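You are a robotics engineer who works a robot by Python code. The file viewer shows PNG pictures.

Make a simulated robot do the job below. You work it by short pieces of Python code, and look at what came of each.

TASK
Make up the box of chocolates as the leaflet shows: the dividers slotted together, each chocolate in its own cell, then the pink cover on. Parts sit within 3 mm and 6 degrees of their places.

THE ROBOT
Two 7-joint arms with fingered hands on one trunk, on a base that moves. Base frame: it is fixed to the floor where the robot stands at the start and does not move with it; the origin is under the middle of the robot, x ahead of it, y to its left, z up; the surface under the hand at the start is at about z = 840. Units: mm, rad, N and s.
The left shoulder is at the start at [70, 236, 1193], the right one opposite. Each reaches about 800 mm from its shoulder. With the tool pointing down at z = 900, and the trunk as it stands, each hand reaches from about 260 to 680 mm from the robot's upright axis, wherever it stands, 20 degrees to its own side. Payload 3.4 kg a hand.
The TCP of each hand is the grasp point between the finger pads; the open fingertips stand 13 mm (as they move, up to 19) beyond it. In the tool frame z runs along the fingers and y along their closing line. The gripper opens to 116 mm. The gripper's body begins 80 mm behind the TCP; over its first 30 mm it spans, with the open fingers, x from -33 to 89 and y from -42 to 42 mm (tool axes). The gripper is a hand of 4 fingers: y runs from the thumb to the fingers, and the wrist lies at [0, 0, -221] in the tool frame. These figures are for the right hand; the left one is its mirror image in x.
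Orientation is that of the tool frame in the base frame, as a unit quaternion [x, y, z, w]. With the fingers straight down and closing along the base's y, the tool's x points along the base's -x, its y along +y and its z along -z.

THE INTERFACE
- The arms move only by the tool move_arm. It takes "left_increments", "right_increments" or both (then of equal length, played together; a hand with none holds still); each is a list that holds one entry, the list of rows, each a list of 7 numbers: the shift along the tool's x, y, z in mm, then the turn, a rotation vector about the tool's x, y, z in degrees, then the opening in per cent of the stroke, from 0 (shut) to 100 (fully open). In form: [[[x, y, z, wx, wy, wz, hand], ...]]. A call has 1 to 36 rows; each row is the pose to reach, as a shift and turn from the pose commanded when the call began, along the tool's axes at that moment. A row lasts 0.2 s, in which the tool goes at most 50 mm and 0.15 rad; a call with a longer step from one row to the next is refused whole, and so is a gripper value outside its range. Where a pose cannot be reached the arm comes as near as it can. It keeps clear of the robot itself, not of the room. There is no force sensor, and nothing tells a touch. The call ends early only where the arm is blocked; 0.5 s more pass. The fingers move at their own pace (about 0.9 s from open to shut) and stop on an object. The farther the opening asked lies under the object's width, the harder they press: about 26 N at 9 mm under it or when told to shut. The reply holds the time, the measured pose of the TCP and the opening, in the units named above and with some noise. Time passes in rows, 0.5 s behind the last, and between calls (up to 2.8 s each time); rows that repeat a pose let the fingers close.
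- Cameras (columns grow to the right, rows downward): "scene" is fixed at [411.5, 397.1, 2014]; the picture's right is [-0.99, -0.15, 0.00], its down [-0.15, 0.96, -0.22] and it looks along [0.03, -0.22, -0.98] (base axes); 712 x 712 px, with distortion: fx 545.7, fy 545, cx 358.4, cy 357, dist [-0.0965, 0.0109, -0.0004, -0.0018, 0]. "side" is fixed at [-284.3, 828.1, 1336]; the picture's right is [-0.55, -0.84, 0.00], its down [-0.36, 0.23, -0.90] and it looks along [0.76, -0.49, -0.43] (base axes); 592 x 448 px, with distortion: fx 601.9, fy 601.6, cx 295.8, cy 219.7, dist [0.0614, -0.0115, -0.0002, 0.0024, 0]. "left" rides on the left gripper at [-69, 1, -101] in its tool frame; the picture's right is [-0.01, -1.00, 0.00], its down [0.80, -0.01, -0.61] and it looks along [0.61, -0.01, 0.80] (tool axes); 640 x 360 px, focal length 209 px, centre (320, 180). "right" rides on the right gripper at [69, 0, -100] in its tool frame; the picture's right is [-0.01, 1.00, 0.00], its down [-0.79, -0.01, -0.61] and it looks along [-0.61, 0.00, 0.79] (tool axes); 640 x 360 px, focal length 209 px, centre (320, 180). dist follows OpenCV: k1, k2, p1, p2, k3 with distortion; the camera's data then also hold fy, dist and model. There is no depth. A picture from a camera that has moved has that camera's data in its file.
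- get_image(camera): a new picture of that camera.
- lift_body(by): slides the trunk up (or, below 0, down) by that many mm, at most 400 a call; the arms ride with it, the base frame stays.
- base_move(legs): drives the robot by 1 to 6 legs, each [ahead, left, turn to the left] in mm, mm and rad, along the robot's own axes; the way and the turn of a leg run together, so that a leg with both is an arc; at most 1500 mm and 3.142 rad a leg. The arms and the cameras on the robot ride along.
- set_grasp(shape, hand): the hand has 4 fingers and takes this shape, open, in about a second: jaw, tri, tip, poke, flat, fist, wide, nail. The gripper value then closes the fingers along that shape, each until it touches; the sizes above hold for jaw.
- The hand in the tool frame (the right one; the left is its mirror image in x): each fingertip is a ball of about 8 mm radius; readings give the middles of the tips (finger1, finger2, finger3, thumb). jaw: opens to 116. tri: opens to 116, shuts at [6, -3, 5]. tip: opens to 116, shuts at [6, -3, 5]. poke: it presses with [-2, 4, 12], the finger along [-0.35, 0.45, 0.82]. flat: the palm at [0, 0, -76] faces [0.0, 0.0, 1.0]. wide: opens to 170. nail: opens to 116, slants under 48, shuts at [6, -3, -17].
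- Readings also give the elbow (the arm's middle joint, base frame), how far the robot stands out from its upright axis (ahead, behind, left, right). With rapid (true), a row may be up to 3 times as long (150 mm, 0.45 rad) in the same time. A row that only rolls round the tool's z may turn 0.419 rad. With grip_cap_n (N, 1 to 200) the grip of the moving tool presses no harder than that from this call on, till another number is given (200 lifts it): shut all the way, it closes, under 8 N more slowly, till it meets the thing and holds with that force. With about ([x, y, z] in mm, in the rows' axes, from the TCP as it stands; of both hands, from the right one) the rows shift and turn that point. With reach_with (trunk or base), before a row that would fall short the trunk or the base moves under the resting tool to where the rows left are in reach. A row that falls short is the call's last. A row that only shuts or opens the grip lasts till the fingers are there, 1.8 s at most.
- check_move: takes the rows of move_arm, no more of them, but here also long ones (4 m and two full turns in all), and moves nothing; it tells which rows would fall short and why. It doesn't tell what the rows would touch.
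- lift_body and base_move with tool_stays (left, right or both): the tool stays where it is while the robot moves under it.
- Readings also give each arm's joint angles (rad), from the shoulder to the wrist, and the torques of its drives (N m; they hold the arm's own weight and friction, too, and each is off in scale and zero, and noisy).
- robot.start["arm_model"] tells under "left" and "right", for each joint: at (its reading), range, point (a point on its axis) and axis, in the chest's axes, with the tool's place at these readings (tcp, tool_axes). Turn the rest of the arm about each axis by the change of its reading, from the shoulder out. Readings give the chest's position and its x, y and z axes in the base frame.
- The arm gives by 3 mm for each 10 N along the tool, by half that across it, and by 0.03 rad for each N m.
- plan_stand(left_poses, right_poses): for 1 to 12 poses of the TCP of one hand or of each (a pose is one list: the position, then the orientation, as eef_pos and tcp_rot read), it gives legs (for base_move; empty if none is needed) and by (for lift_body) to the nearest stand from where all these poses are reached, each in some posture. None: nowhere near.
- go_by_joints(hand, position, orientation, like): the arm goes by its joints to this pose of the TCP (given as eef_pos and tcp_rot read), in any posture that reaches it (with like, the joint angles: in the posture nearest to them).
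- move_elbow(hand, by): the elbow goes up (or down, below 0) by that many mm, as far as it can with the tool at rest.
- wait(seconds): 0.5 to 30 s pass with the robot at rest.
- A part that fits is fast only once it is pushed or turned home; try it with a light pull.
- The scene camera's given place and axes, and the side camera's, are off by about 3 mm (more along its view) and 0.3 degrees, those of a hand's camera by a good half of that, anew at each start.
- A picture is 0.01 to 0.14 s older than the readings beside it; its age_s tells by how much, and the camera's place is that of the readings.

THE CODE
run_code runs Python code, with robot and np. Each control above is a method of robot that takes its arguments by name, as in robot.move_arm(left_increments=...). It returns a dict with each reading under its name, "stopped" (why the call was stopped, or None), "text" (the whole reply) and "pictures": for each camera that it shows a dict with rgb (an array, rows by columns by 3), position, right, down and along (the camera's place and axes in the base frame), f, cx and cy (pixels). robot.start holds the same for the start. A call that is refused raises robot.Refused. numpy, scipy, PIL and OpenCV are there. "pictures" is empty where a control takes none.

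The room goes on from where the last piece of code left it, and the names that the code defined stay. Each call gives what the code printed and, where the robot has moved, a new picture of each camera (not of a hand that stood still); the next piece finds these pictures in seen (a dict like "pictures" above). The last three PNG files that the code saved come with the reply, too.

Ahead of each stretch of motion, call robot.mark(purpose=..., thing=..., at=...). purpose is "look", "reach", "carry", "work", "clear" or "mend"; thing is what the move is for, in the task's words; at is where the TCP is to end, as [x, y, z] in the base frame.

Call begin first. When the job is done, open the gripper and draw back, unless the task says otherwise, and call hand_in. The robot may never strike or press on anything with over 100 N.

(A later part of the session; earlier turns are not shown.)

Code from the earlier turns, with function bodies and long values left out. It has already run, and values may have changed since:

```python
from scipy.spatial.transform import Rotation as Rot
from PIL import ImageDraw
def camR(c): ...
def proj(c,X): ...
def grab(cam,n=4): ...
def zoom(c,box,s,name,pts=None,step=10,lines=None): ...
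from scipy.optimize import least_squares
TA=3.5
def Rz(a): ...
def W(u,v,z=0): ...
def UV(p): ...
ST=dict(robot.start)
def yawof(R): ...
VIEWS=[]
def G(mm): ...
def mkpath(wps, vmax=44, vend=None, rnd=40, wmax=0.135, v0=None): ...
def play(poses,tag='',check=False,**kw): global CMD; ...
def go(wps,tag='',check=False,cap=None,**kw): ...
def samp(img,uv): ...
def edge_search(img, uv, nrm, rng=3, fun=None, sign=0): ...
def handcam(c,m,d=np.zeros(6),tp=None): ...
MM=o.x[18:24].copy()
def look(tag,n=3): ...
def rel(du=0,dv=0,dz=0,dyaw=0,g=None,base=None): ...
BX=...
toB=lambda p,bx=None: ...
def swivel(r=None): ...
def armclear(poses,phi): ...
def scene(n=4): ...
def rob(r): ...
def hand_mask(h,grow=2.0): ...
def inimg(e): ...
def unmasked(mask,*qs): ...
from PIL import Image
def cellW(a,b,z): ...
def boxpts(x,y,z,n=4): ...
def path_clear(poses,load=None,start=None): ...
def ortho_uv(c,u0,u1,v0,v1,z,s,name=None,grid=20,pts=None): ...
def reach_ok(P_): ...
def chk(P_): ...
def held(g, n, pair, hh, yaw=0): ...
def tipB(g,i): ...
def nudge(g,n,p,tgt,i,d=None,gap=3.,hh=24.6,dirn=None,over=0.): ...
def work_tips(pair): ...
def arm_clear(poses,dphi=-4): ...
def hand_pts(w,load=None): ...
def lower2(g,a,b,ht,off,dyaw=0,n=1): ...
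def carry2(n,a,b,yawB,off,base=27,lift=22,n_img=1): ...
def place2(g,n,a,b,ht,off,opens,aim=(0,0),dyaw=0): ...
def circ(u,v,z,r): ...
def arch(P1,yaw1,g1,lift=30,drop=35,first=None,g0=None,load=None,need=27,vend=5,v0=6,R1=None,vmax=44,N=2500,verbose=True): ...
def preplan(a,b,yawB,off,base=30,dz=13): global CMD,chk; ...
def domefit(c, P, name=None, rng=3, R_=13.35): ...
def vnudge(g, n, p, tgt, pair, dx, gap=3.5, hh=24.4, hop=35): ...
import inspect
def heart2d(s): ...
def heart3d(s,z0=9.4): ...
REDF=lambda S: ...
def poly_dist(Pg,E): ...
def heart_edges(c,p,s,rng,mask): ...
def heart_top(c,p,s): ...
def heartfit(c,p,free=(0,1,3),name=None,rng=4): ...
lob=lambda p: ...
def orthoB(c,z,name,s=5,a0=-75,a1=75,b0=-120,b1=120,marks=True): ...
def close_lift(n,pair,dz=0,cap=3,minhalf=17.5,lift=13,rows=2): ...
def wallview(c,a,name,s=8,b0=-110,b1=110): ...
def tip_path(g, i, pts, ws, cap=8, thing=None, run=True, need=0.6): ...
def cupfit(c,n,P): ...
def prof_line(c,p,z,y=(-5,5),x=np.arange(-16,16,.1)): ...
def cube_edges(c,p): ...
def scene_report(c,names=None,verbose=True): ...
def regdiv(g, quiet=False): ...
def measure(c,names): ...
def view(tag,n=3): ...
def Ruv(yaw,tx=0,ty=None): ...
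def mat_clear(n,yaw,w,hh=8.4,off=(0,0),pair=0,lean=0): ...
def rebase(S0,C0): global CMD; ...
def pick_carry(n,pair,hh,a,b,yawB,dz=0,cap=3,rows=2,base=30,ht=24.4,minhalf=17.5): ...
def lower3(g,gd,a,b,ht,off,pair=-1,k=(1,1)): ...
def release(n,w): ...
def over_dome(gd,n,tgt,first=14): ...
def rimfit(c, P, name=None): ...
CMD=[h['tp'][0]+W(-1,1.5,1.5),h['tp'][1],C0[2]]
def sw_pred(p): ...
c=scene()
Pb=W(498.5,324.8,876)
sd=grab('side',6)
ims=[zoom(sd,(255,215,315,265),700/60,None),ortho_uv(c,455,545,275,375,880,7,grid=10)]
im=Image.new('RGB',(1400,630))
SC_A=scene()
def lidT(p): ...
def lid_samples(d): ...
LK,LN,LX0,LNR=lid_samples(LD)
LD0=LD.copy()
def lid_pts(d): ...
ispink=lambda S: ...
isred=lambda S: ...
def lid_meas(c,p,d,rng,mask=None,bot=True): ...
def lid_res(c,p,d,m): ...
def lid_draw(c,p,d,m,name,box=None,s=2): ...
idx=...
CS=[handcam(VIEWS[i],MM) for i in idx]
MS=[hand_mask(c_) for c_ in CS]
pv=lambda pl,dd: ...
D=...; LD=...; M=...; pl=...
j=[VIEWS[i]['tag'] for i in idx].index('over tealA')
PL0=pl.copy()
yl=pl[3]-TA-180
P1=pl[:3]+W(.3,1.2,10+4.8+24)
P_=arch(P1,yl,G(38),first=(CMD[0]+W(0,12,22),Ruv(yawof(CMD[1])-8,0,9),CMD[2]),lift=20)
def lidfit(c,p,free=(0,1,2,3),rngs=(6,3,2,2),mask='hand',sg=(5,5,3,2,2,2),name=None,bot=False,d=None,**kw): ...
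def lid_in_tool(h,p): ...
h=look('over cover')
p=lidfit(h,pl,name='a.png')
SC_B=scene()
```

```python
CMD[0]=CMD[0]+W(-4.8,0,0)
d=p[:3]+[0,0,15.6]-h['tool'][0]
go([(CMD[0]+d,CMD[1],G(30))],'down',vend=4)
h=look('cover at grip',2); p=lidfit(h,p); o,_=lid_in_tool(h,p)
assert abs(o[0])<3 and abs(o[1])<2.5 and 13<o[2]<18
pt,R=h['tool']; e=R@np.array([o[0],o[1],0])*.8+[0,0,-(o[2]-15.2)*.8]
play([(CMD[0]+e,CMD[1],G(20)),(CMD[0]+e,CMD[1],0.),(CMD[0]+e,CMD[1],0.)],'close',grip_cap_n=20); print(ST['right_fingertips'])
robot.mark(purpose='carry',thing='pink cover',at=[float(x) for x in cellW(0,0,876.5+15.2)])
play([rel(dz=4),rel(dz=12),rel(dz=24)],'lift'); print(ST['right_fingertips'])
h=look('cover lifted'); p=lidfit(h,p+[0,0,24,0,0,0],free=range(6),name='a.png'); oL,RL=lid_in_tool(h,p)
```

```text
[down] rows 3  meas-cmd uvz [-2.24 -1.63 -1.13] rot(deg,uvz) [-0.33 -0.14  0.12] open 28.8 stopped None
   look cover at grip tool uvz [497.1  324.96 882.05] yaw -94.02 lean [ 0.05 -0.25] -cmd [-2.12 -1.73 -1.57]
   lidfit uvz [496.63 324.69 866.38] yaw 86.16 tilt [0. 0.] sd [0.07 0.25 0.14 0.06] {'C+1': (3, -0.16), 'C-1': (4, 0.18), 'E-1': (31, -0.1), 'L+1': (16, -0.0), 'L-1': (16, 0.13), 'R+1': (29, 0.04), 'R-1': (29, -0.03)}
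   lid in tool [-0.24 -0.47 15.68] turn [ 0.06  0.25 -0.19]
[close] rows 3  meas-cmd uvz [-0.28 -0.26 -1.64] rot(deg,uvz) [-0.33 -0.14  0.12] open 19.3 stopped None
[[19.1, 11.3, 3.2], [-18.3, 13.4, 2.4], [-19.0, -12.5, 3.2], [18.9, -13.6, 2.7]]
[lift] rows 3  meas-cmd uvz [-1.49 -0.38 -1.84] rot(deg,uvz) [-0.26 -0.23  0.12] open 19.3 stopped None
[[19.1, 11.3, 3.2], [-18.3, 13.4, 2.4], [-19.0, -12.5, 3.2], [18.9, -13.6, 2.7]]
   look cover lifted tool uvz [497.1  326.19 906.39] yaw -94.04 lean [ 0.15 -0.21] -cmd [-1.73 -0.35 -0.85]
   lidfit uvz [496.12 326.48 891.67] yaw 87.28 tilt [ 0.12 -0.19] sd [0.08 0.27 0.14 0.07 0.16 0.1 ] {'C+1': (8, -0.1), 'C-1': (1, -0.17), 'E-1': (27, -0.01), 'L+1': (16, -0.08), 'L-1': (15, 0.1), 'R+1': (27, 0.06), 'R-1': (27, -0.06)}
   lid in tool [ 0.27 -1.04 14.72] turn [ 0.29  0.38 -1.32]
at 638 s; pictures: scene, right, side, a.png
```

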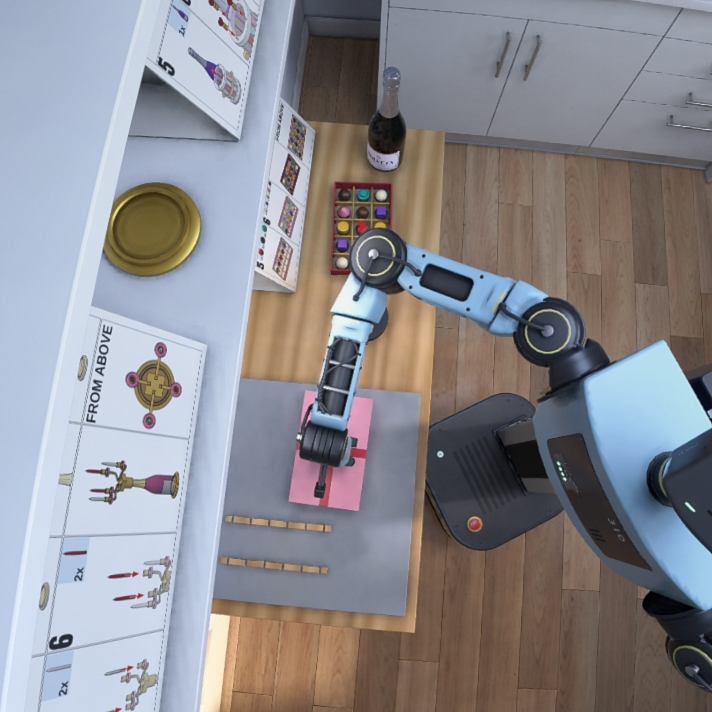

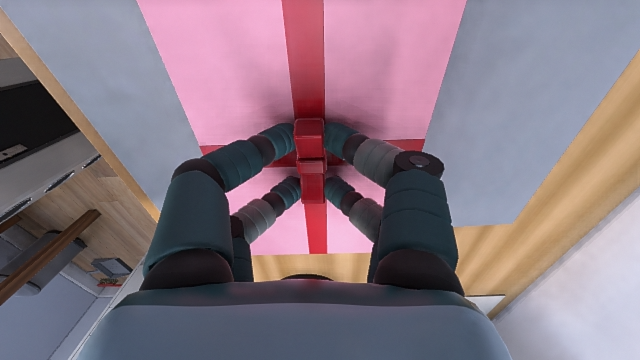

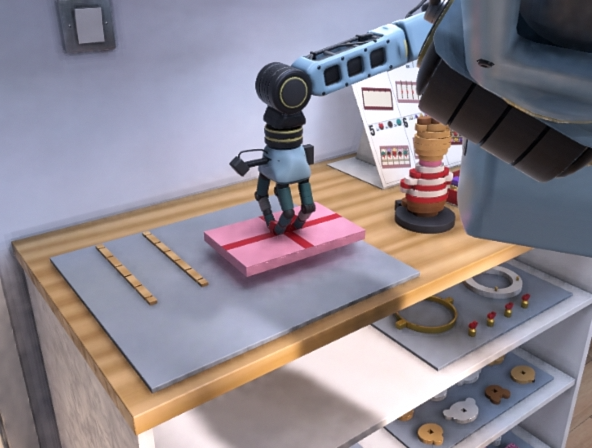

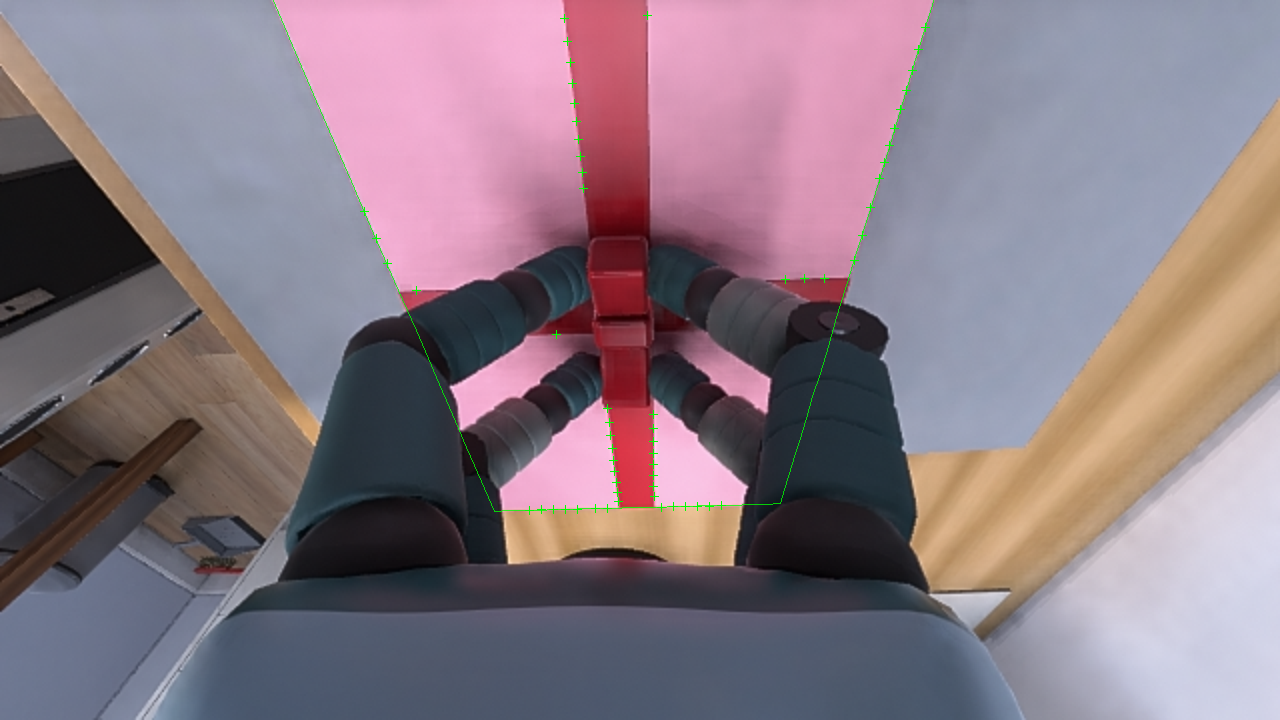

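```python
SC_C=scene()
def boxfit_sc(cs,free_size=False,name=None):
    q=np.array([0,0,-.5,67.35,110.45]); O=cellW(0,0,0)
    S=[(0,s,t) for s in(1,-1) for t in np.arange(-102,103,3.)]+[(1,s,t) for s in (1,-1) for t in np.arange(-60,61,3.)]
    def pts(q):
        X=np.array([[s*q[3],t,874.03] if k==0 else [t,s*q[4],874.03 if s<0 else 843.] for k,s,t in S]); N=np.array([[s,0,0] if k==0 else [0,s,0] for k,s,t in S],float)
        Rb=Rz(TA+BX[2]); return (X@Rz(q[2]).T+[q[0],q[1],0])@Rb.T+O,N@(Rb@Rz(q[2])).T
    key=np.array(['%s%+d'%('ab'[k],s) for k,s,t in S])
    for it in range(3):
        X,N=pts(q); M=[]
        for c in cs:
            img=c['rgb'].astype(float); uv=proj(c,X); n=proj(c,X+N)-uv; n/=np.linalg.norm(n,axis=1)[:,None]
            e,w=edge_search(img,uv,n,2,fun=lambda S:S@[.3,.59,.11],sign=1); I=samp(img,e-1*n); O_=samp(img,e+2.5*n)
            ok=(w>12)&(I[:,0]>1.5*I[:,1])&(O_[:,0]>1.12*O_[:,1])&(O_[:,1]>1.2*O_[:,2])&(O_[:,1]>80); M.append((ok,e,n))
        def f(x):
            qq=np.r_[x,q[len(x):]]; X,_=pts(qq); return np.concatenate([rob(((proj(c,X[ok])-e[ok])*n[ok]).sum(1)/.2) for c,(ok,e,n) in zip(cs,M)]+[(x-q[:len(x)])/5])
        o=least_squares(f,q[:5 if free_size else 3]); q[:len(o.x)]=o.x
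    X,_=pts(q)
    for c,(ok,e,n) in zip(cs,M):
        r=((proj(c,X[ok])-e[ok])*n[ok]).sum(1); print('  ',{str(k):(int((key[ok]==k).sum()),round(float(np.median(r[key[ok]==k])),2)) for k in sorted(set(key[ok]))})
    print('box in scene: shift a,b %.2f %.2f yaw %.2f half %.2f %.2f'%tuple(q))
    if name: zoom(cs[0],(315,170,410,290),8,name,step=0,pts=M[0][1][M[0][0]])
    return q
qB=boxfit_sc([SC_A,SC_B,SC_C],True,'a.png'); boxfit_sc([SC_A],True); boxfit_sc([SC_B],True)
ps=lidfit(SC_A,PL0,free=(0,1,3),rngs=(2,2,1.5),mask=None)
ps2=lidfit(SC_C,p,free=(0,1,3),rngs=(2,2,1.5),mask=None,name='b.png',box=(275,380,390,520),s=7)
print(UV(SC_A['position']))
```

```text
{'a+1': (40, -0.04), 'a-1': (68, -0.06), 'b+1': (29, -0.05), 'b-1': (25, -0.1)}
   {'a+1': (27, 0.44), 'a-1': (34, 0.16), 'b+1': (9, 0.06), 'b-1': (37, 0.0)}
   {'a+1': (25, 0.32), 'a-1': (33, 0.01), 'b+1': (9, 0.07), 'b-1': (37, 0.03)}
box in scene: shift a,b 0.71 -0.63 yaw 0.83 half 66.56 108.95
   {'a+1': (41, 0.04), 'a-1': (68, -0.0), 'b+1': (29, 0.05), 'b-1': (25, -0.01)}
box in scene: shift a,b 0.76 -0.68 yaw 0.76 half 66.72 109.15
   {'a+1': (26, -0.13), 'a-1': (33, -0.02), 'b+1': (9, 0.02), 'b-1': (38, -0.01)}
box in scene: shift a,b 0.40 -0.50 yaw 0.56 half 65.60 108.97
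   lidfit uvz [498.79 324.6  866.25] yaw 85.89 tilt [0. 0.] sd [5. 5. 2.] {}
   lidfit uvz [496.12 326.48 891.67] yaw 87.28 tilt [ 0.12 -0.19] sd [5. 5. 2.] {}
[ 434.36  374.32 2013.63]
at 638 s; pictures: a.png, b.png
```

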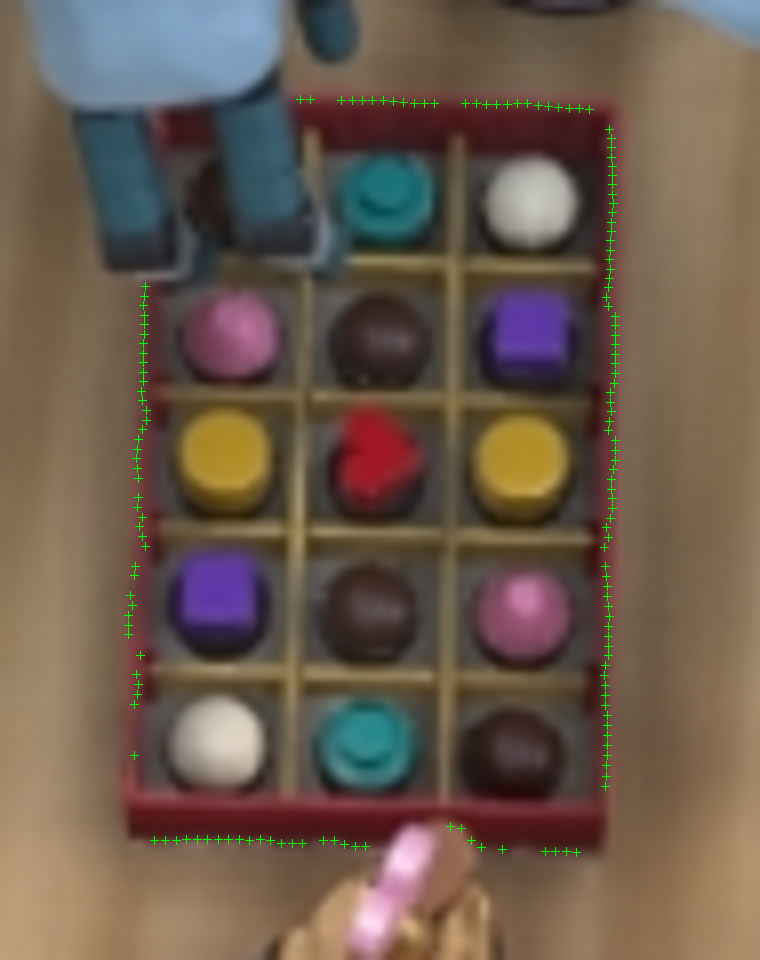

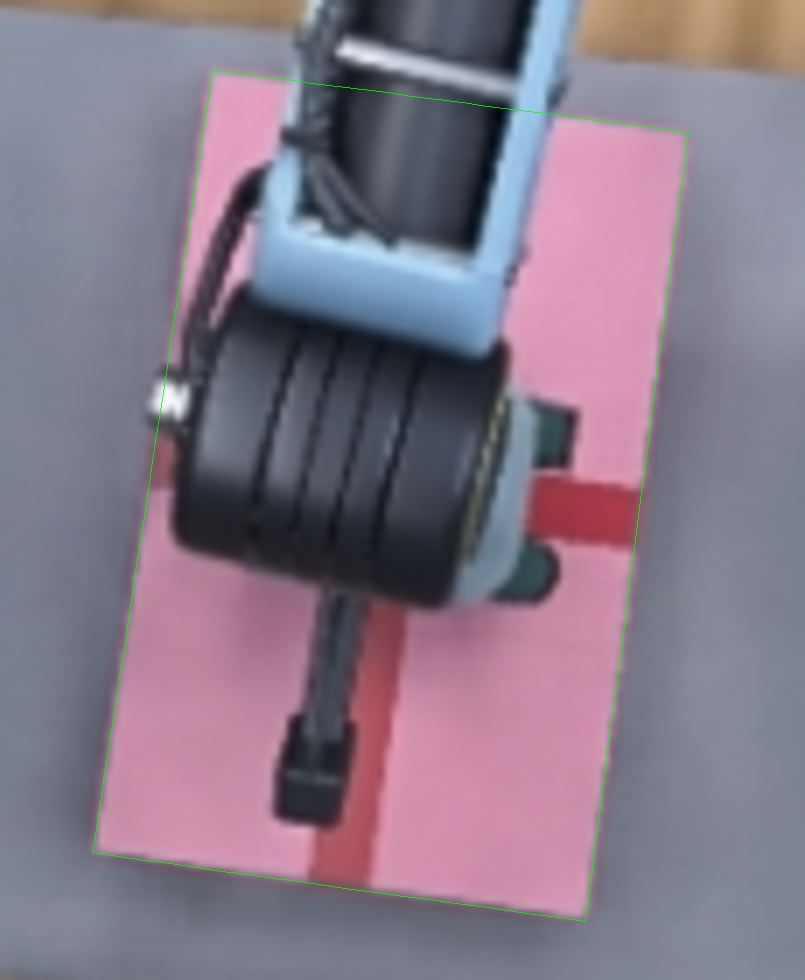

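```python
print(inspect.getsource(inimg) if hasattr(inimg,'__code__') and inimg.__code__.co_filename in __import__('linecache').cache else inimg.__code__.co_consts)
def frame_prof(c,org,yaw,z,axis,pos,span,t=np.arange(-9,9.01,.25)):
    R=Rz(yaw); s=np.arange(span[0],span[1]+.1,1.); T,S_=np.meshgrid(pos+t,s,indexing='ij')
    X=(np.stack([T,S_,0*T],-1) if axis==0 else np.stack([S_,T,0*T],-1))@R.T+np.r_[org[:2],z]
    return t,samp(c['rgb'].astype(float),proj(c,X)).mean(1)
def plot(curves,name,size=(1200,800)):
    im=Image.new('RGB',size,'white'); d=ImageDraw.Draw(im); n=len(curves); cols=4; W_=size[0]//cols; H_=size[1]//((n+cols-1)//cols)
    for i,(lab,t,P) in enumerate(curves):
        x0,y0=W_*(i%cols),H_*(i//cols); fx=lambda v:x0+10+(v-t[0])/(t[-1]-t[0])*(W_-20); fy=lambda v:y0+H_-10-v/255*(H_-30); d.text((x0+10,y0+2),lab,fill='black')
        for v in range(int(t[0]),int(t[-1])+1): d.line([(fx(v),fy(0)),(fx(v),fy(255))],fill=(120,120,120) if v==0 else (200,200,200) if v%3==0 else (235,235,235))
        for k,col in enumerate(('red','green','blue')): d.line([(fx(a),fy(b)) for a,b in zip(t,P[:,k])],fill=col)
    im.save(name)
OB=cellW(.7,-.6,0); YB=TA+BX[2]+.76; cv=[]
for c_,lab in ((SC_A,'A'),(SC_B,'B')):
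    sp=(-30,100) if lab=='A' else (-100,-15)
    cv.append((lab+' a+',*frame_prof(c_,OB,YB,874,0,67.35,sp))); cv.append((lab+' a-',*frame_prof(c_,OB,YB,874,0,-67.35,sp)))
    cv.append((lab+' b+',*frame_prof(c_,OB,YB,874,1,110.45,(0,58) if lab=='A' else (35,58)))); cv.append((lab+' b-',*frame_prof(c_,OB,YB,874,1,-110.45,(-58,10) if lab=='A' else (-58,58))))
cv.append(('A b+ bottom',*frame_prof(SC_A,OB,YB,843,1,110.45,(5,58))))
cv.append(('A div+',*frame_prof(SC_A,OB,YB,861,0,21.5,(-30,100)))); cv.append(('A div-',*frame_prof(SC_A,OB,YB,861,0,-21.5,(-100,100)))); cv.append(('A sdiv 64',*frame_prof(SC_A,OB,YB,861,1,64.5,(-58,58))))
plot(cv,'a.png',(1400,1000))
```

```text
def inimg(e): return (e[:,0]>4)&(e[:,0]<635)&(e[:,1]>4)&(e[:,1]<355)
at 638 s; pictures: a.png
```

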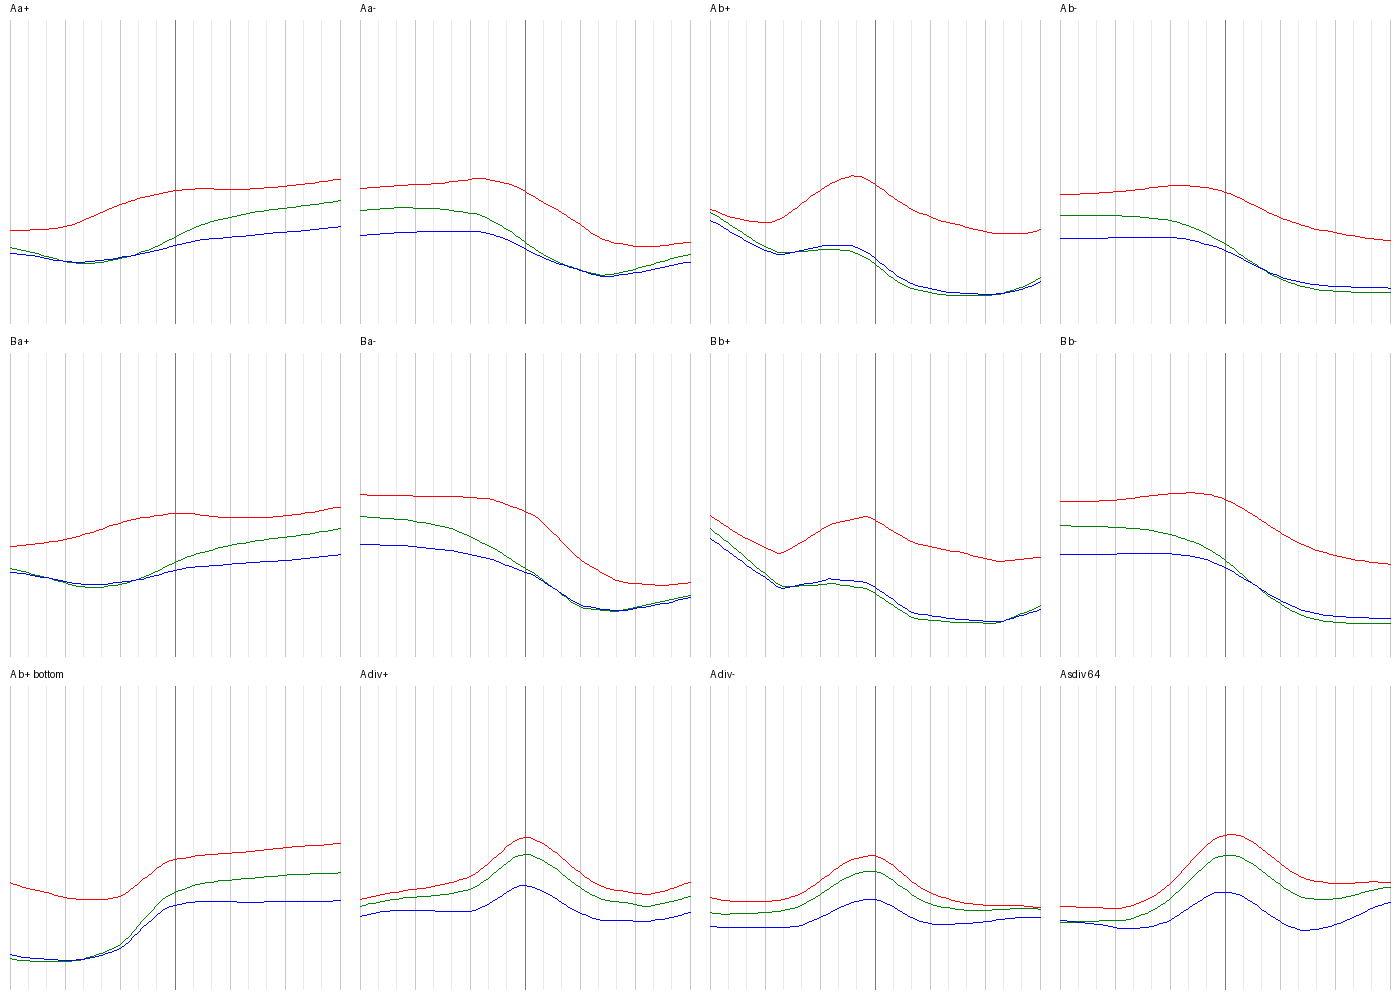

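```python
OT=cellW(.65,-.4,0); YB=TA+BX[2]+.76
_inimg=inimg
def lidfit_sc(c,p,**kw):
    global inimg
    inimg=lambda e:(e[:,0]>4)&(e[:,0]<707)&(e[:,1]>4)&(e[:,1]<707)
    try: return lidfit(c,p,mask=None,**kw)
    finally: inimg=_inimg
lidfit_sc(SC_A,PL0,free=(0,1,3),rngs=(2,2,1.5)); lidfit_sc(SC_C,p,free=(0,1,3),rngs=(2,2,1.5))
yt=YB-TA+90-180-1.32; Rt=Ruv(yt); load=boxpts((-116,116),(-73,73),(14,32))
Pend=cellW(0,-1.2,874+16.5+13)-Rt@oL+W(.5,2.,1.5); print(UV(Pend),yt)
wps=[(W(490,318,1060),Ruv(-93),0),(W(455,225,1155),Ruv(-92),0),(W(455,-160,1155),Rt,0),(Pend+[0,0,130],Rt,0),(Pend,Rt,0)]
P_=mkpath(wps,rnd=55,v0=8,vend=5,vmax=38); print(len(P_),path_clear(P_,load),reach_ok(P_),arm_clear(P_),chk(P_))
# the cover against the figure, on its own
def fig_clear(P_):
    Q=[tuple(CMD)]+list(P_); m=99
    for (a,Ra,_),(b,Rb,_) in zip(Q,Q[1:]):
        for s in np.linspace(0,1,6):
            t=a+(b-a)*s
            for r_,zt in ((50,932),(34,1088)):
                q=Rb.T@(W(456,28,0)-t*[1,1,0]); dh=np.hypot(max(abs(q[0])-116,0),max(abs(q[1])-73,0))-r_; dz=t[2]-32-zt; m=min(m,np.hypot(max(dh,0),max(dz,0)) if max(dh,dz)>0 else max(dh,dz))
    return m
print(fig_clear(P_))
```

```text
lidfit uvz [498.77 325.51 866.25] yaw 85.92 tilt [0. 0.] sd [0.14 0.17 0.1 ] {'C+1': (30, -0.1), 'C-1': (30, -0.02), 'E+1': (38, 0.38), 'E-1': (38, 0.23), 'L+1': (49, -0.04), 'L-1': (49, 0.06), 'R+1': (37, 0.08), 'R-1': (37, -0.05)}
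   lidfit uvz [496.18 326.04 891.67] yaw 87.25 tilt [ 0.12 -0.19] sd [0.17 0.25 0.12] {'C+1': (6, -0.12), 'C-1': (6, 0.18), 'E+1': (38, 0.2), 'E-1': (19, 0.49), 'L+1': (49, 0.0), 'L-1': (41, 0.04), 'R+1': (18, 0.12), 'R-1': (2, 0.08)}
[ 477.2  -178.88  919.72] -87.92999999999999
30 {'stack': 36, 'bottle': 57, 'shelf': 36, 'leaf': 73} (np.float64(292.155062258751), np.float64(463.5762831214925)) 137.38297372435784 every row is in reach
30.76707457130831
at 638 s; pictures: scene, side
```

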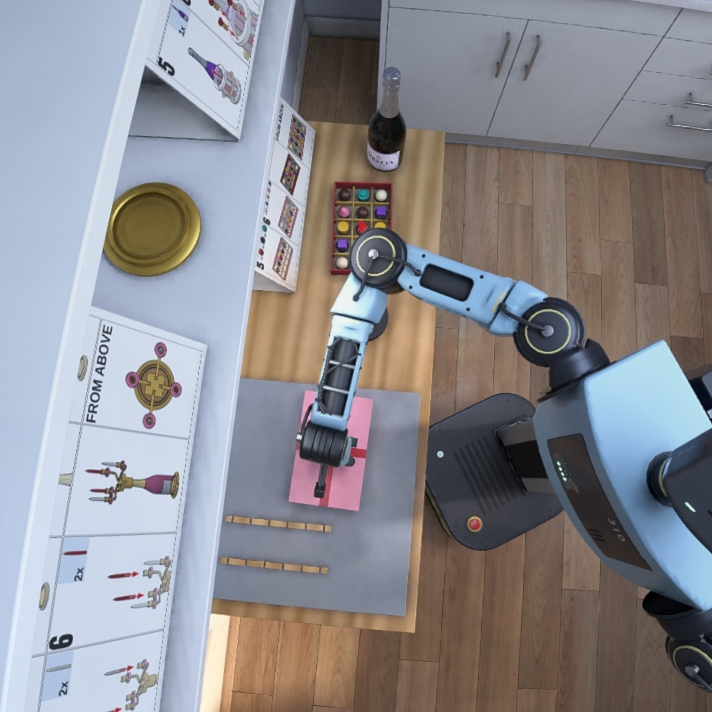

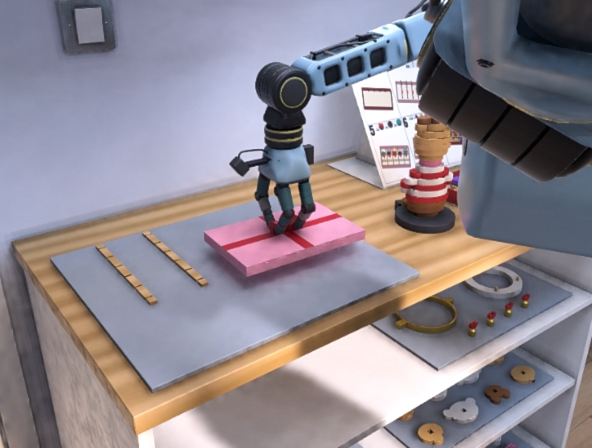

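```python
print([ (z,proj(SC_A,W(456,28,z)).round(1).tolist()) for z in (1040,1060,1085,1110)])
v=[v for v in VIEWS if v['tag']=='over brD'][0]; h_=handcam(v,MM)
s0=robot.start['pictures']['side']
a=zoom(SC_A,(335,255,395,345),8,None,lines=[proj(SC_A,np.array([W(456+34*np.cos(t),28+34*np.sin(t),1088) for t in np.linspace(0,6.3,30)]))])
b=zoom(s0,(390,50,480,240),720/190,None,lines=[proj(s0,np.array([W(456+34*np.cos(t),28+34*np.sin(t),1088) for t in np.linspace(0,6.3,30)]))])
im=Image.new('RGB',(830,720)); im.paste(a,(0,0)); im.paste(b,(480,0)); im.save('a.png')
```

```text
[(1040, [363.3, 287.4]), (1060, [363.4, 283.8]), (1085, [363.5, 279.0]), (1110, [363.6, 274.0])]
at 638 s; pictures: a.png
```

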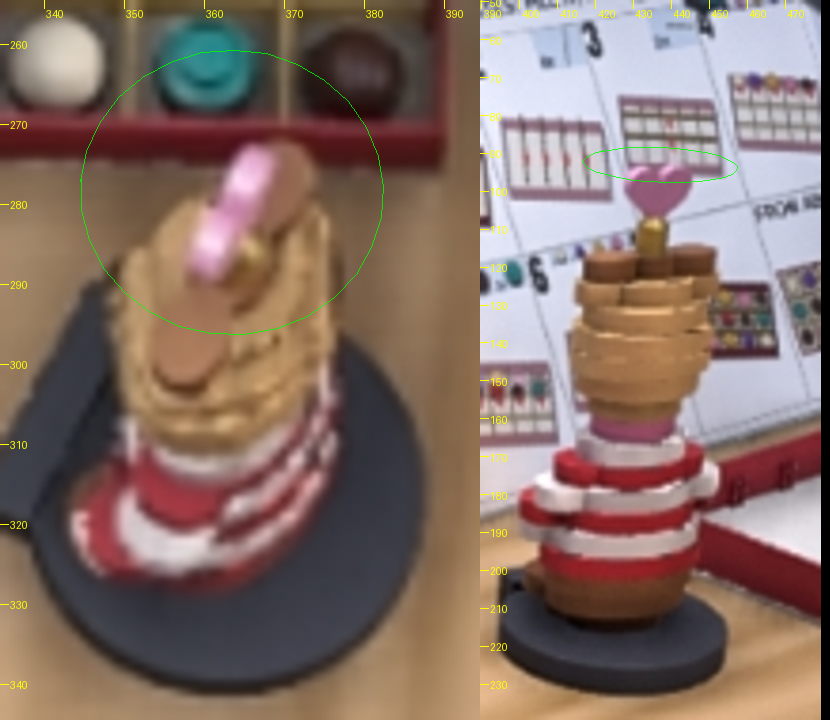

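```python
play(P_,'cover to box'); print(ST['right_fingertips'],'swivel',swivel())
LDS=LD.copy(); LDS[0]=114.2
def cover_state(tag,pic=True,n=3):
    h=look(tag,n); pt,R=h['tool']; Rw=R@RL; yaw=np.degrees(np.arctan2(Rw[1,0],Rw[0,0])); e=np.degrees(Rot.from_matrix(Rz(-yaw)@Rw).as_rotvec())
    ph=lidfit(h,np.r_[pt+R@oL,yaw,e[0],e[1]],free=range(6),rngs=(4,2,2),name='a.png' if pic else None); o,Rr=lid_in_tool(h,ph)
    sc=scene(); ps=lidfit_sc(sc,ph,free=(0,1,3),rngs=(2.5,2,1.5),d=LDS,name='b.png' if pic else None,box=(310,160,415,300),s=7)
    err=Rz(-YB)@(ps[:3]-OT); err[2]=ph[2]; eh=toB(ph[:3])
    print('   cover vs box (scene): a %.2f b %.2f yaw %.2f | top z %.2f | by arm a %.2f b %.2f yaw %.2f'%(err[0],err[1],ps[3]-YB-90,ph[2],eh[0],eh[1]+1.2,ph[3]-YB-90))
    return h,ph,ps,np.r_[err[:2],ps[3]-YB-90],sc
h,ph,ps,err,sc=cover_state('cover over box')
```

```text
[cover to box] rows 30  meas-cmd uvz [ 1.46 -1.77 -1.42] rot(deg,uvz) [ 0.08 -0.24 -0.06] open 18.7 stopped None
[[19.1, 11.3, 3.2], [-19.0, 12.7, 3.2], [-19.0, -12.5, 3.2], [18.9, -13.6, 2.7]] swivel 20.815242677008996
   look cover over box tool uvz [ 478.09 -180.99  918.39] yaw -87.97 lean [0.18 0.09] -cmd [ 0.89 -2.1  -1.33]
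   lidfit uvz [ 477.37 -180.77  903.7 ] yaw 93.13 tilt [-0.32 -0.43] sd [0.08 0.23 0.14 0.07 0.15 0.1 ] {'C+1': (9, 0.07), 'E-1': (24, 0.06), 'L+1': (16, -0.04), 'L-1': (15, -0.05), 'R+1': (27, -0.01), 'R-1': (27, 0.05)}
   lid in tool [ 0.22 -0.76 14.69] turn [-0.13  0.35 -1.1 ]
   lidfit uvz [ 476.85 -180.91  903.7 ] yaw 93.22 tilt [-0.32 -0.43] sd [0.18 0.28 0.13] {'C+1': (11, 0.33), 'C-1': (9, -0.32), 'E+1': (38, -0.14), 'E-1': (13, -0.07), 'L+1': (48, -0.1), 'L-1': (49, -0.1), 'R+1': (18, 0.18), 'R-1': (18, 0.13)}
   cover vs box (scene): a 0.52 b -1.13 yaw -0.17 | top z 903.70 | by arm a 1.70 b -0.20 yaw -0.26
at 645 s; pictures: scene, right, side, a.png, b.png
```

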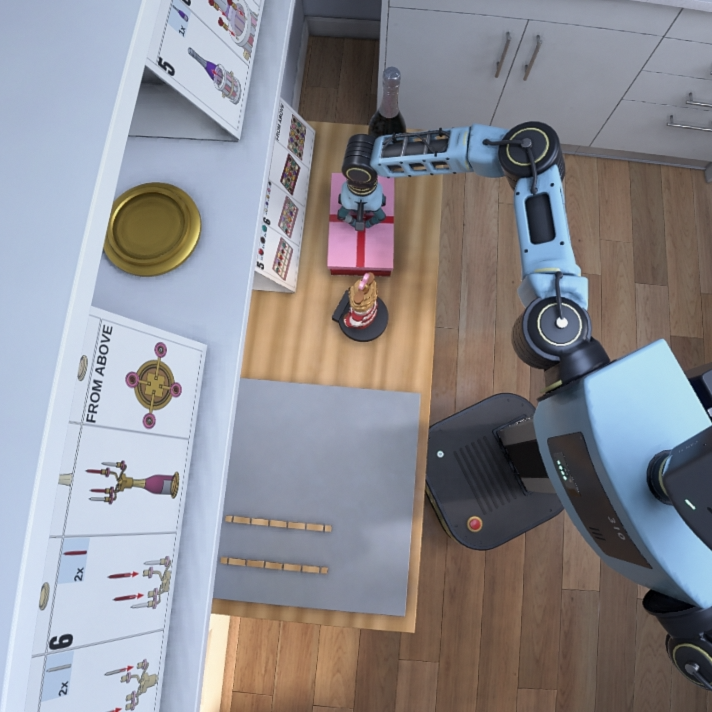

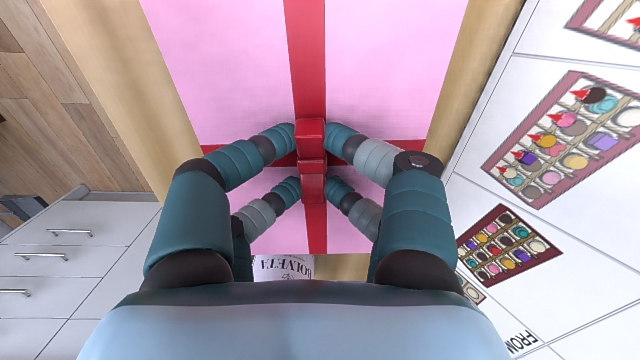

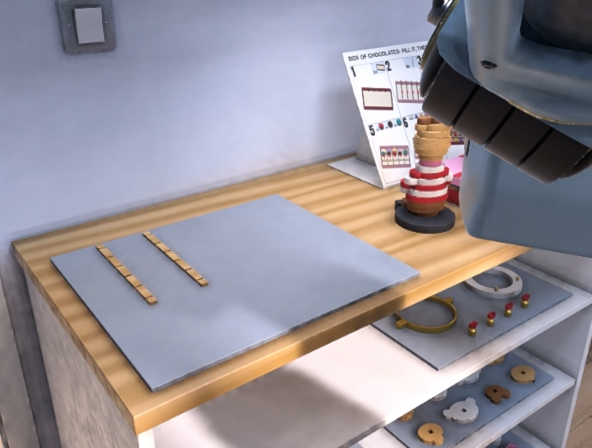

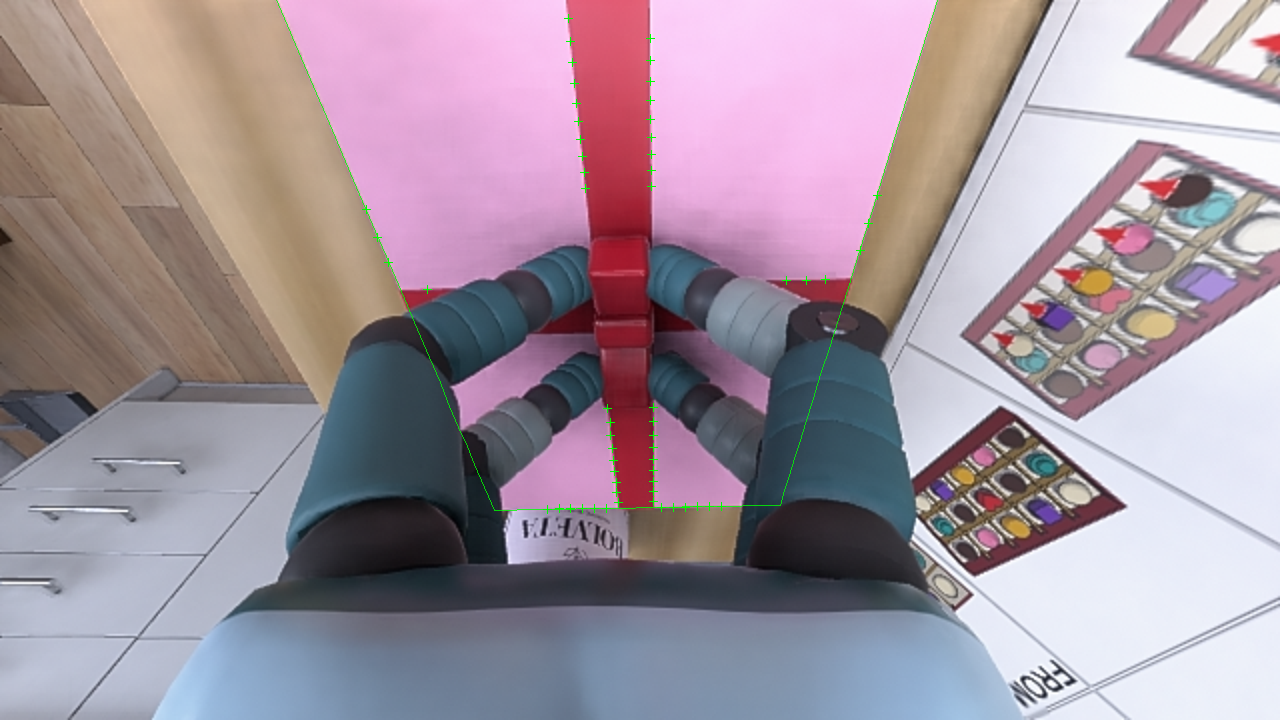

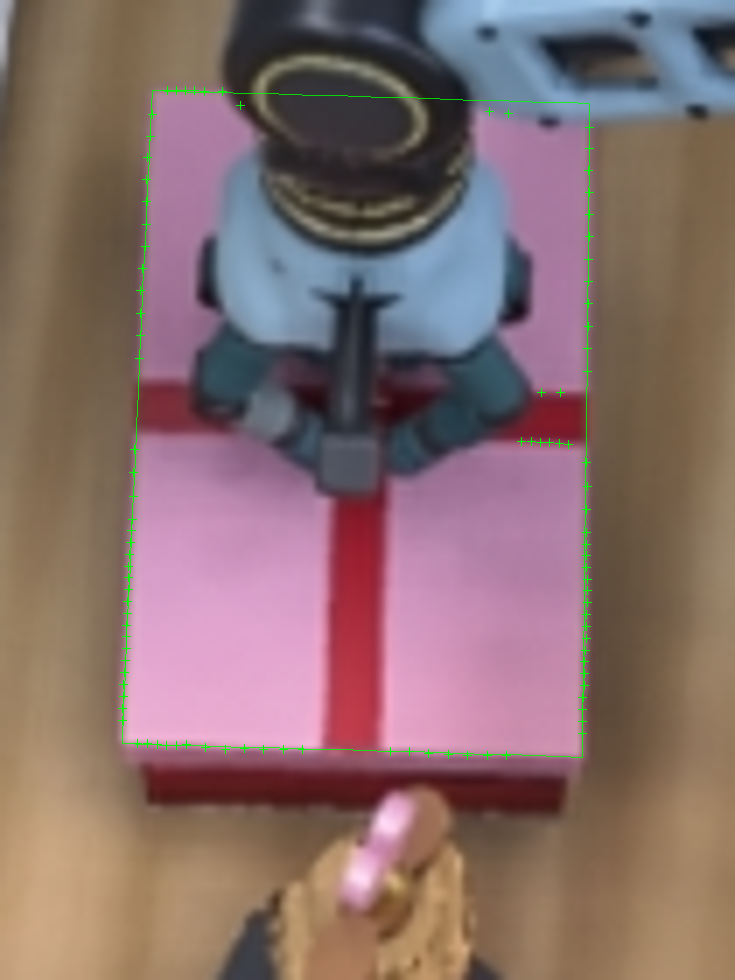

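```python
def cov(da=0,db=0,dz=0,dyaw=0,pitch=0,roll=0,g=None):
    Rl=Rz(YB+90); Q=Rz(dyaw)@Rl@Rot.from_rotvec(np.radians([roll,pitch,0])).as_matrix()@Rl.T
    return (CMD[0]+Rz(YB)@np.array([da,db,dz]),Q@CMD[1],CMD[2] if g is None else g)
go([cov(-.5,1.3,-10.3,.2,.3,.1)],'down',vend=3,v0=5)
h,ph,ps,err,sc=cover_state('cover near rim')
```

```text
[down] rows 3  meas-cmd uvz [ 1.   -0.37 -2.92] rot(deg,uvz) [-0.18 -0.08  0.23] open 18.7 stopped None
   look cover near rim tool uvz [ 476.61 -178.36  907.05] yaw -87.48 lean [ 0.05 -0.45] -cmd [-0.02 -0.75 -2.37]
   lidfit uvz [ 475.85 -178.3   892.34] yaw 93.62 tilt [-0.13  0.12] sd [0.08 0.23 0.14 0.07 0.15 0.1 ] {'C+1': (9, 0.08), 'E-1': (24, 0.03), 'L+1': (16, -0.05), 'L-1': (15, -0.07), 'R+1': (27, 0.0), 'R-1': (27, 0.03)}
   lid in tool [ 0.21 -0.76 14.7 ] turn [-0.11  0.33 -1.1 ]
   lidfit uvz [ 475.74 -178.49  892.34] yaw 93.71 tilt [-0.13  0.12] sd [0.18 0.25 0.13] {'C+1': (11, 0.05), 'C-1': (8, -0.18), 'E+1': (38, -0.05), 'E-1': (8, -0.15), 'L+1': (47, -0.12), 'L-1': (49, -0.09), 'R+1': (18, 0.18), 'R-1': (18, 0.08)}
   cover vs box (scene): a -0.44 b 1.36 yaw 0.32 | top z 892.34 | by arm a 0.30 b 2.34 yaw 0.23
at 646 s; pictures: scene, right, side, a.png, b.png
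```

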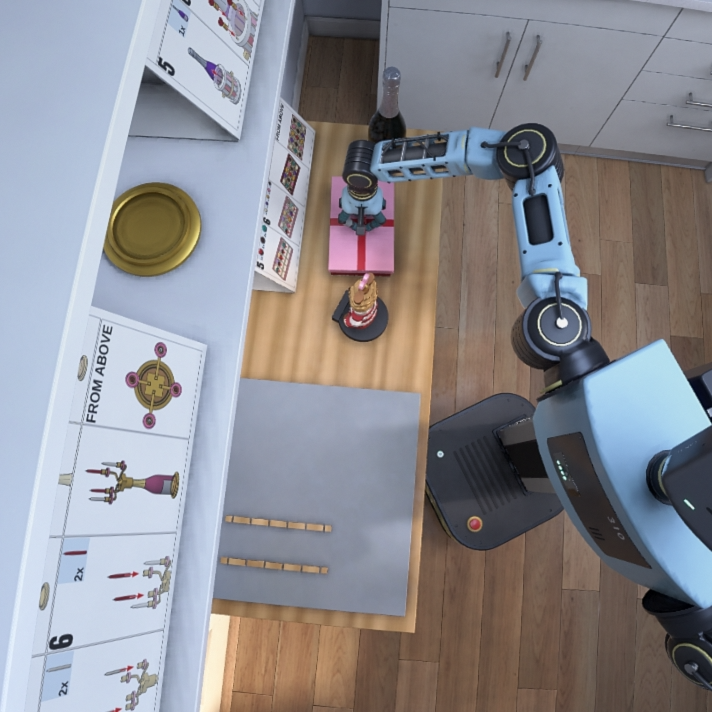

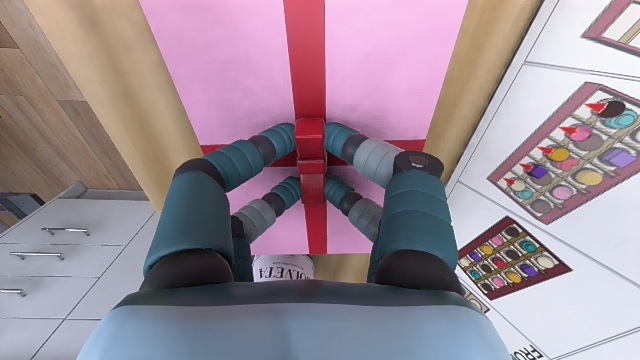

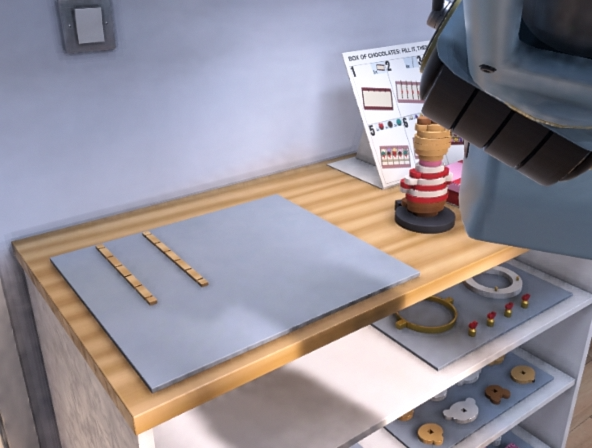

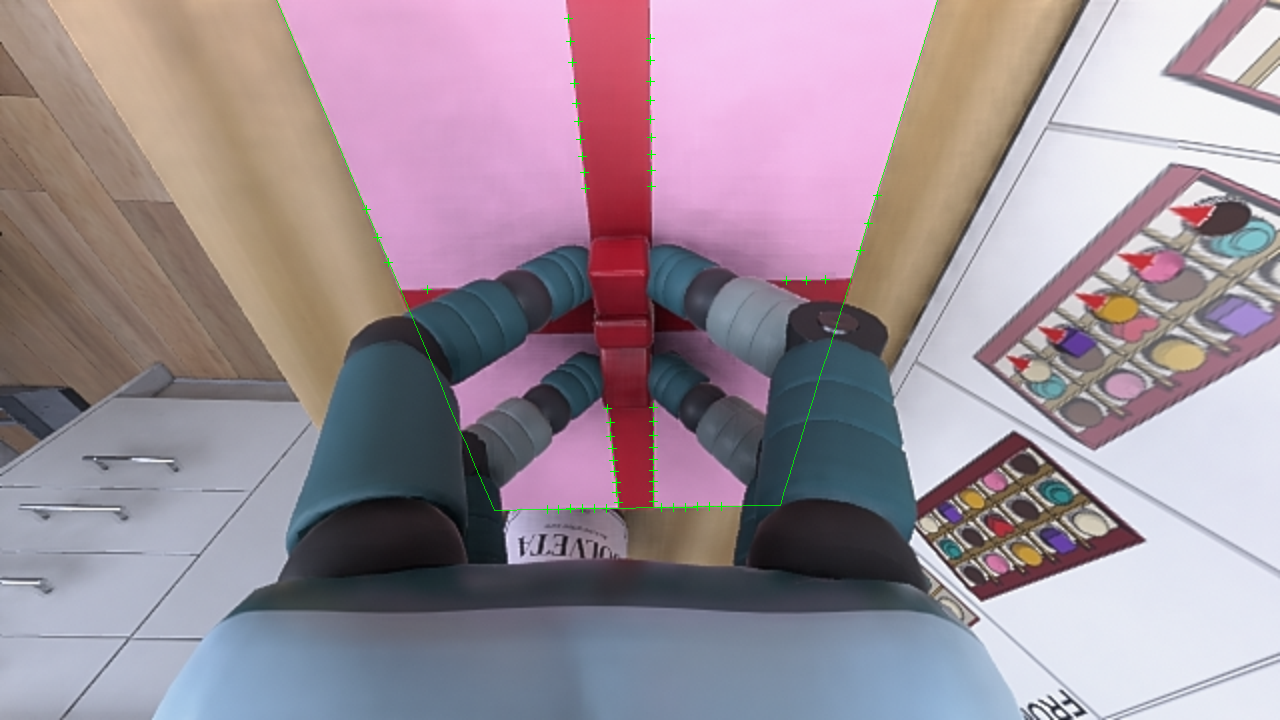

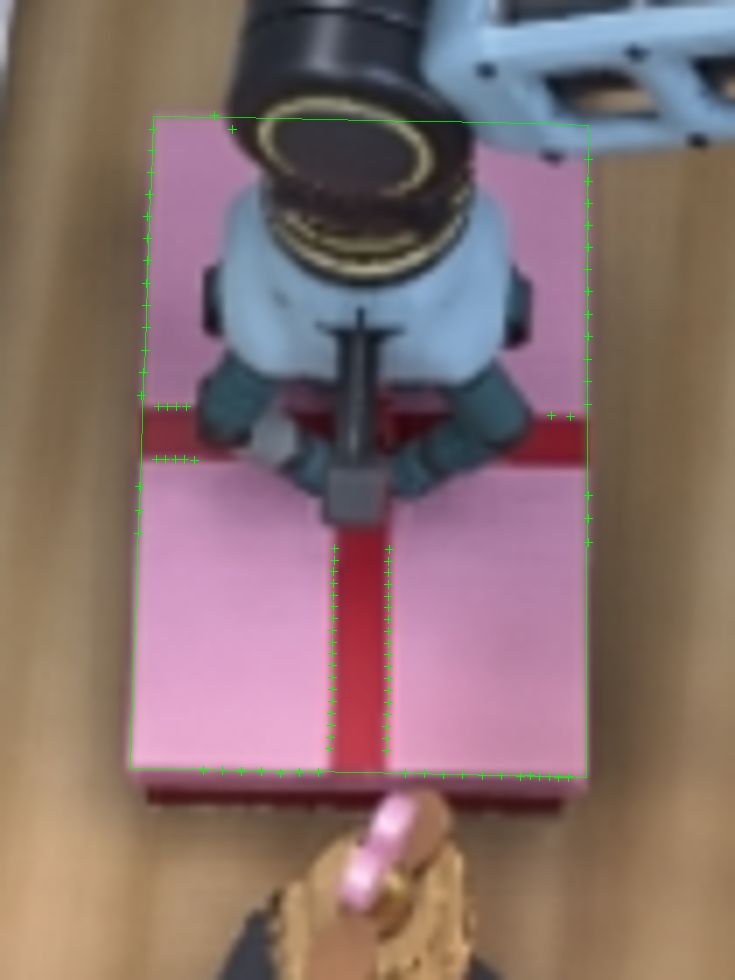

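```python
play([cov(.3,-.7,0,-.2,-.08,.05)],'trim')
h,ph,ps,err,sc=cover_state('cover trimmed',pic=False)
```

```text
[trim] rows 1  meas-cmd uvz [-0.38 -0.33 -1.82] rot(deg,uvz) [-0.1  -0.13 -0.06] open 18.7 stopped None
   look cover trimmed tool uvz [ 476.03 -179.36  906.88] yaw -87.97 lean [-0.01 -0.31] -cmd [-0.94 -1.06 -2.54]
   lidfit uvz [ 475.25 -179.25  892.17] yaw 93.12 tilt [-0.09 -0.03] sd [0.08 0.23 0.14 0.07 0.15 0.1 ] {'C+1': (9, 0.07), 'E-1': (24, 0.03), 'L+1': (16, -0.05), 'L-1': (15, -0.05), 'R+1': (27, -0.02), 'R-1': (27, 0.04)}
   lid in tool [ 0.22 -0.76 14.71] turn [-0.12  0.33 -1.1 ]
   lidfit uvz [ 476.6  -179.52  892.17] yaw 93.29 tilt [-0.09 -0.03] sd [0.18 0.27 0.13] {'C+1': (11, 0.21), 'C-1': (8, -0.23), 'E+1': (38, -0.11), 'E-1': (8, -0.25), 'L+1': (47, -0.12), 'L-1': (49, -0.14), 'R+1': (18, 0.17), 'R-1': (18, 0.14)}
   cover vs box (scene): a 0.35 b 0.28 yaw -0.10 | top z 892.17 | by arm a -0.34 b 1.42 yaw -0.27
at 646 s; pictures: scene, side
```

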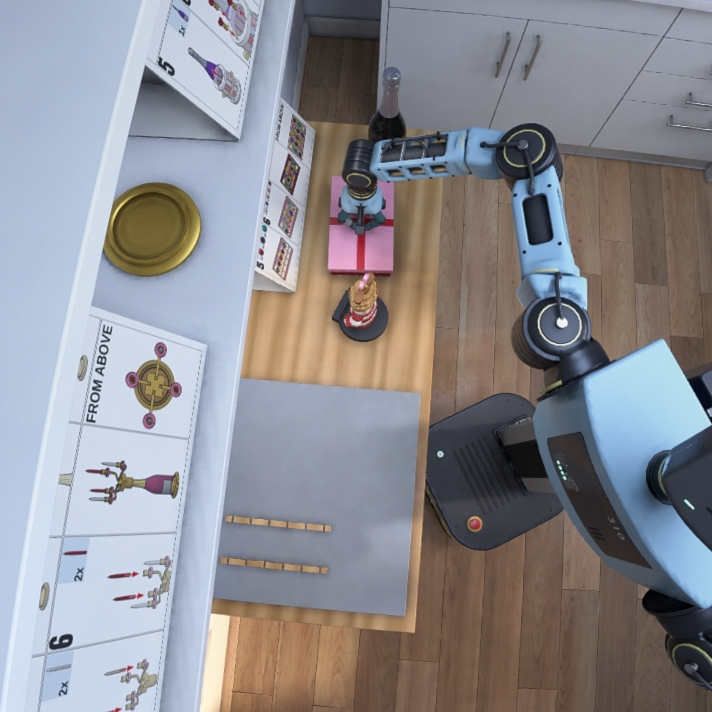

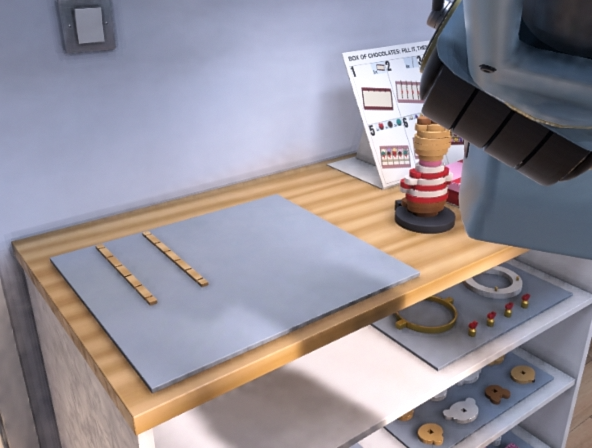

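```python
robot.mark(purpose='work',thing='pink cover',at=[float(x) for x in cov(dz=-16)[0]])
play([cov(dz=-1.5),cov(dz=-3),cov(dz=-5),cov(dz=-7)],'enter'); print(ST['right_fingertips'],ST['right_joint torques'])
h,ph,ps,err,sc=cover_state('cover entered',pic=False)
```

```text
[enter] rows 4  meas-cmd uvz [-0.19 -2.15 -2.82] rot(deg,uvz) [-0.1  -0.13 -0.06] open 18.6 stopped None
[[19.1, 11.3, 3.2], [-19.0, 12.7, 3.2], [-19.0, -12.5, 3.2], [18.9, -13.6, 2.7]] [-0.46, 0.67, 4.51, -0.69, 0.14, 0.12, -0.01]
   look cover entered tool uvz [ 476.31 -180.31  899.84] yaw -88.01 lean [-0.02 -0.32] -cmd [-0.65 -2.01 -2.58]
   lidfit uvz [ 475.54 -180.16  885.15] yaw 93.09 tilt [-0.08  0.01] sd [0.08 0.24 0.14 0.07 0.15 0.1 ] {'C+1': (9, 0.03), 'E-1': (26, 0.01), 'L+1': (16, -0.03), 'L-1': (15, -0.08), 'R+1': (27, -0.0), 'R-1': (27, 0.06)}
   lid in tool [ 0.25 -0.76 14.69] turn [-0.11  0.31 -1.1 ]
   lidfit uvz [ 475.73 -179.96  885.15] yaw 93.17 tilt [-0.08  0.01] sd [0.18 0.26 0.13] {'C+1': (11, 0.19), 'C-1': (8, -0.0), 'E+1': (38, -0.04), 'E-1': (8, -0.2), 'L+1': (47, -0.14), 'L-1': (49, -0.11), 'R+1': (18, 0.16), 'R-1': (18, 0.08)}
   cover vs box (scene): a -0.54 b -0.11 yaw -0.22 | top z 885.15 | by arm a -0.10 b 0.49 yaw -0.30
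at 647 s; pictures: scene, right, side
```

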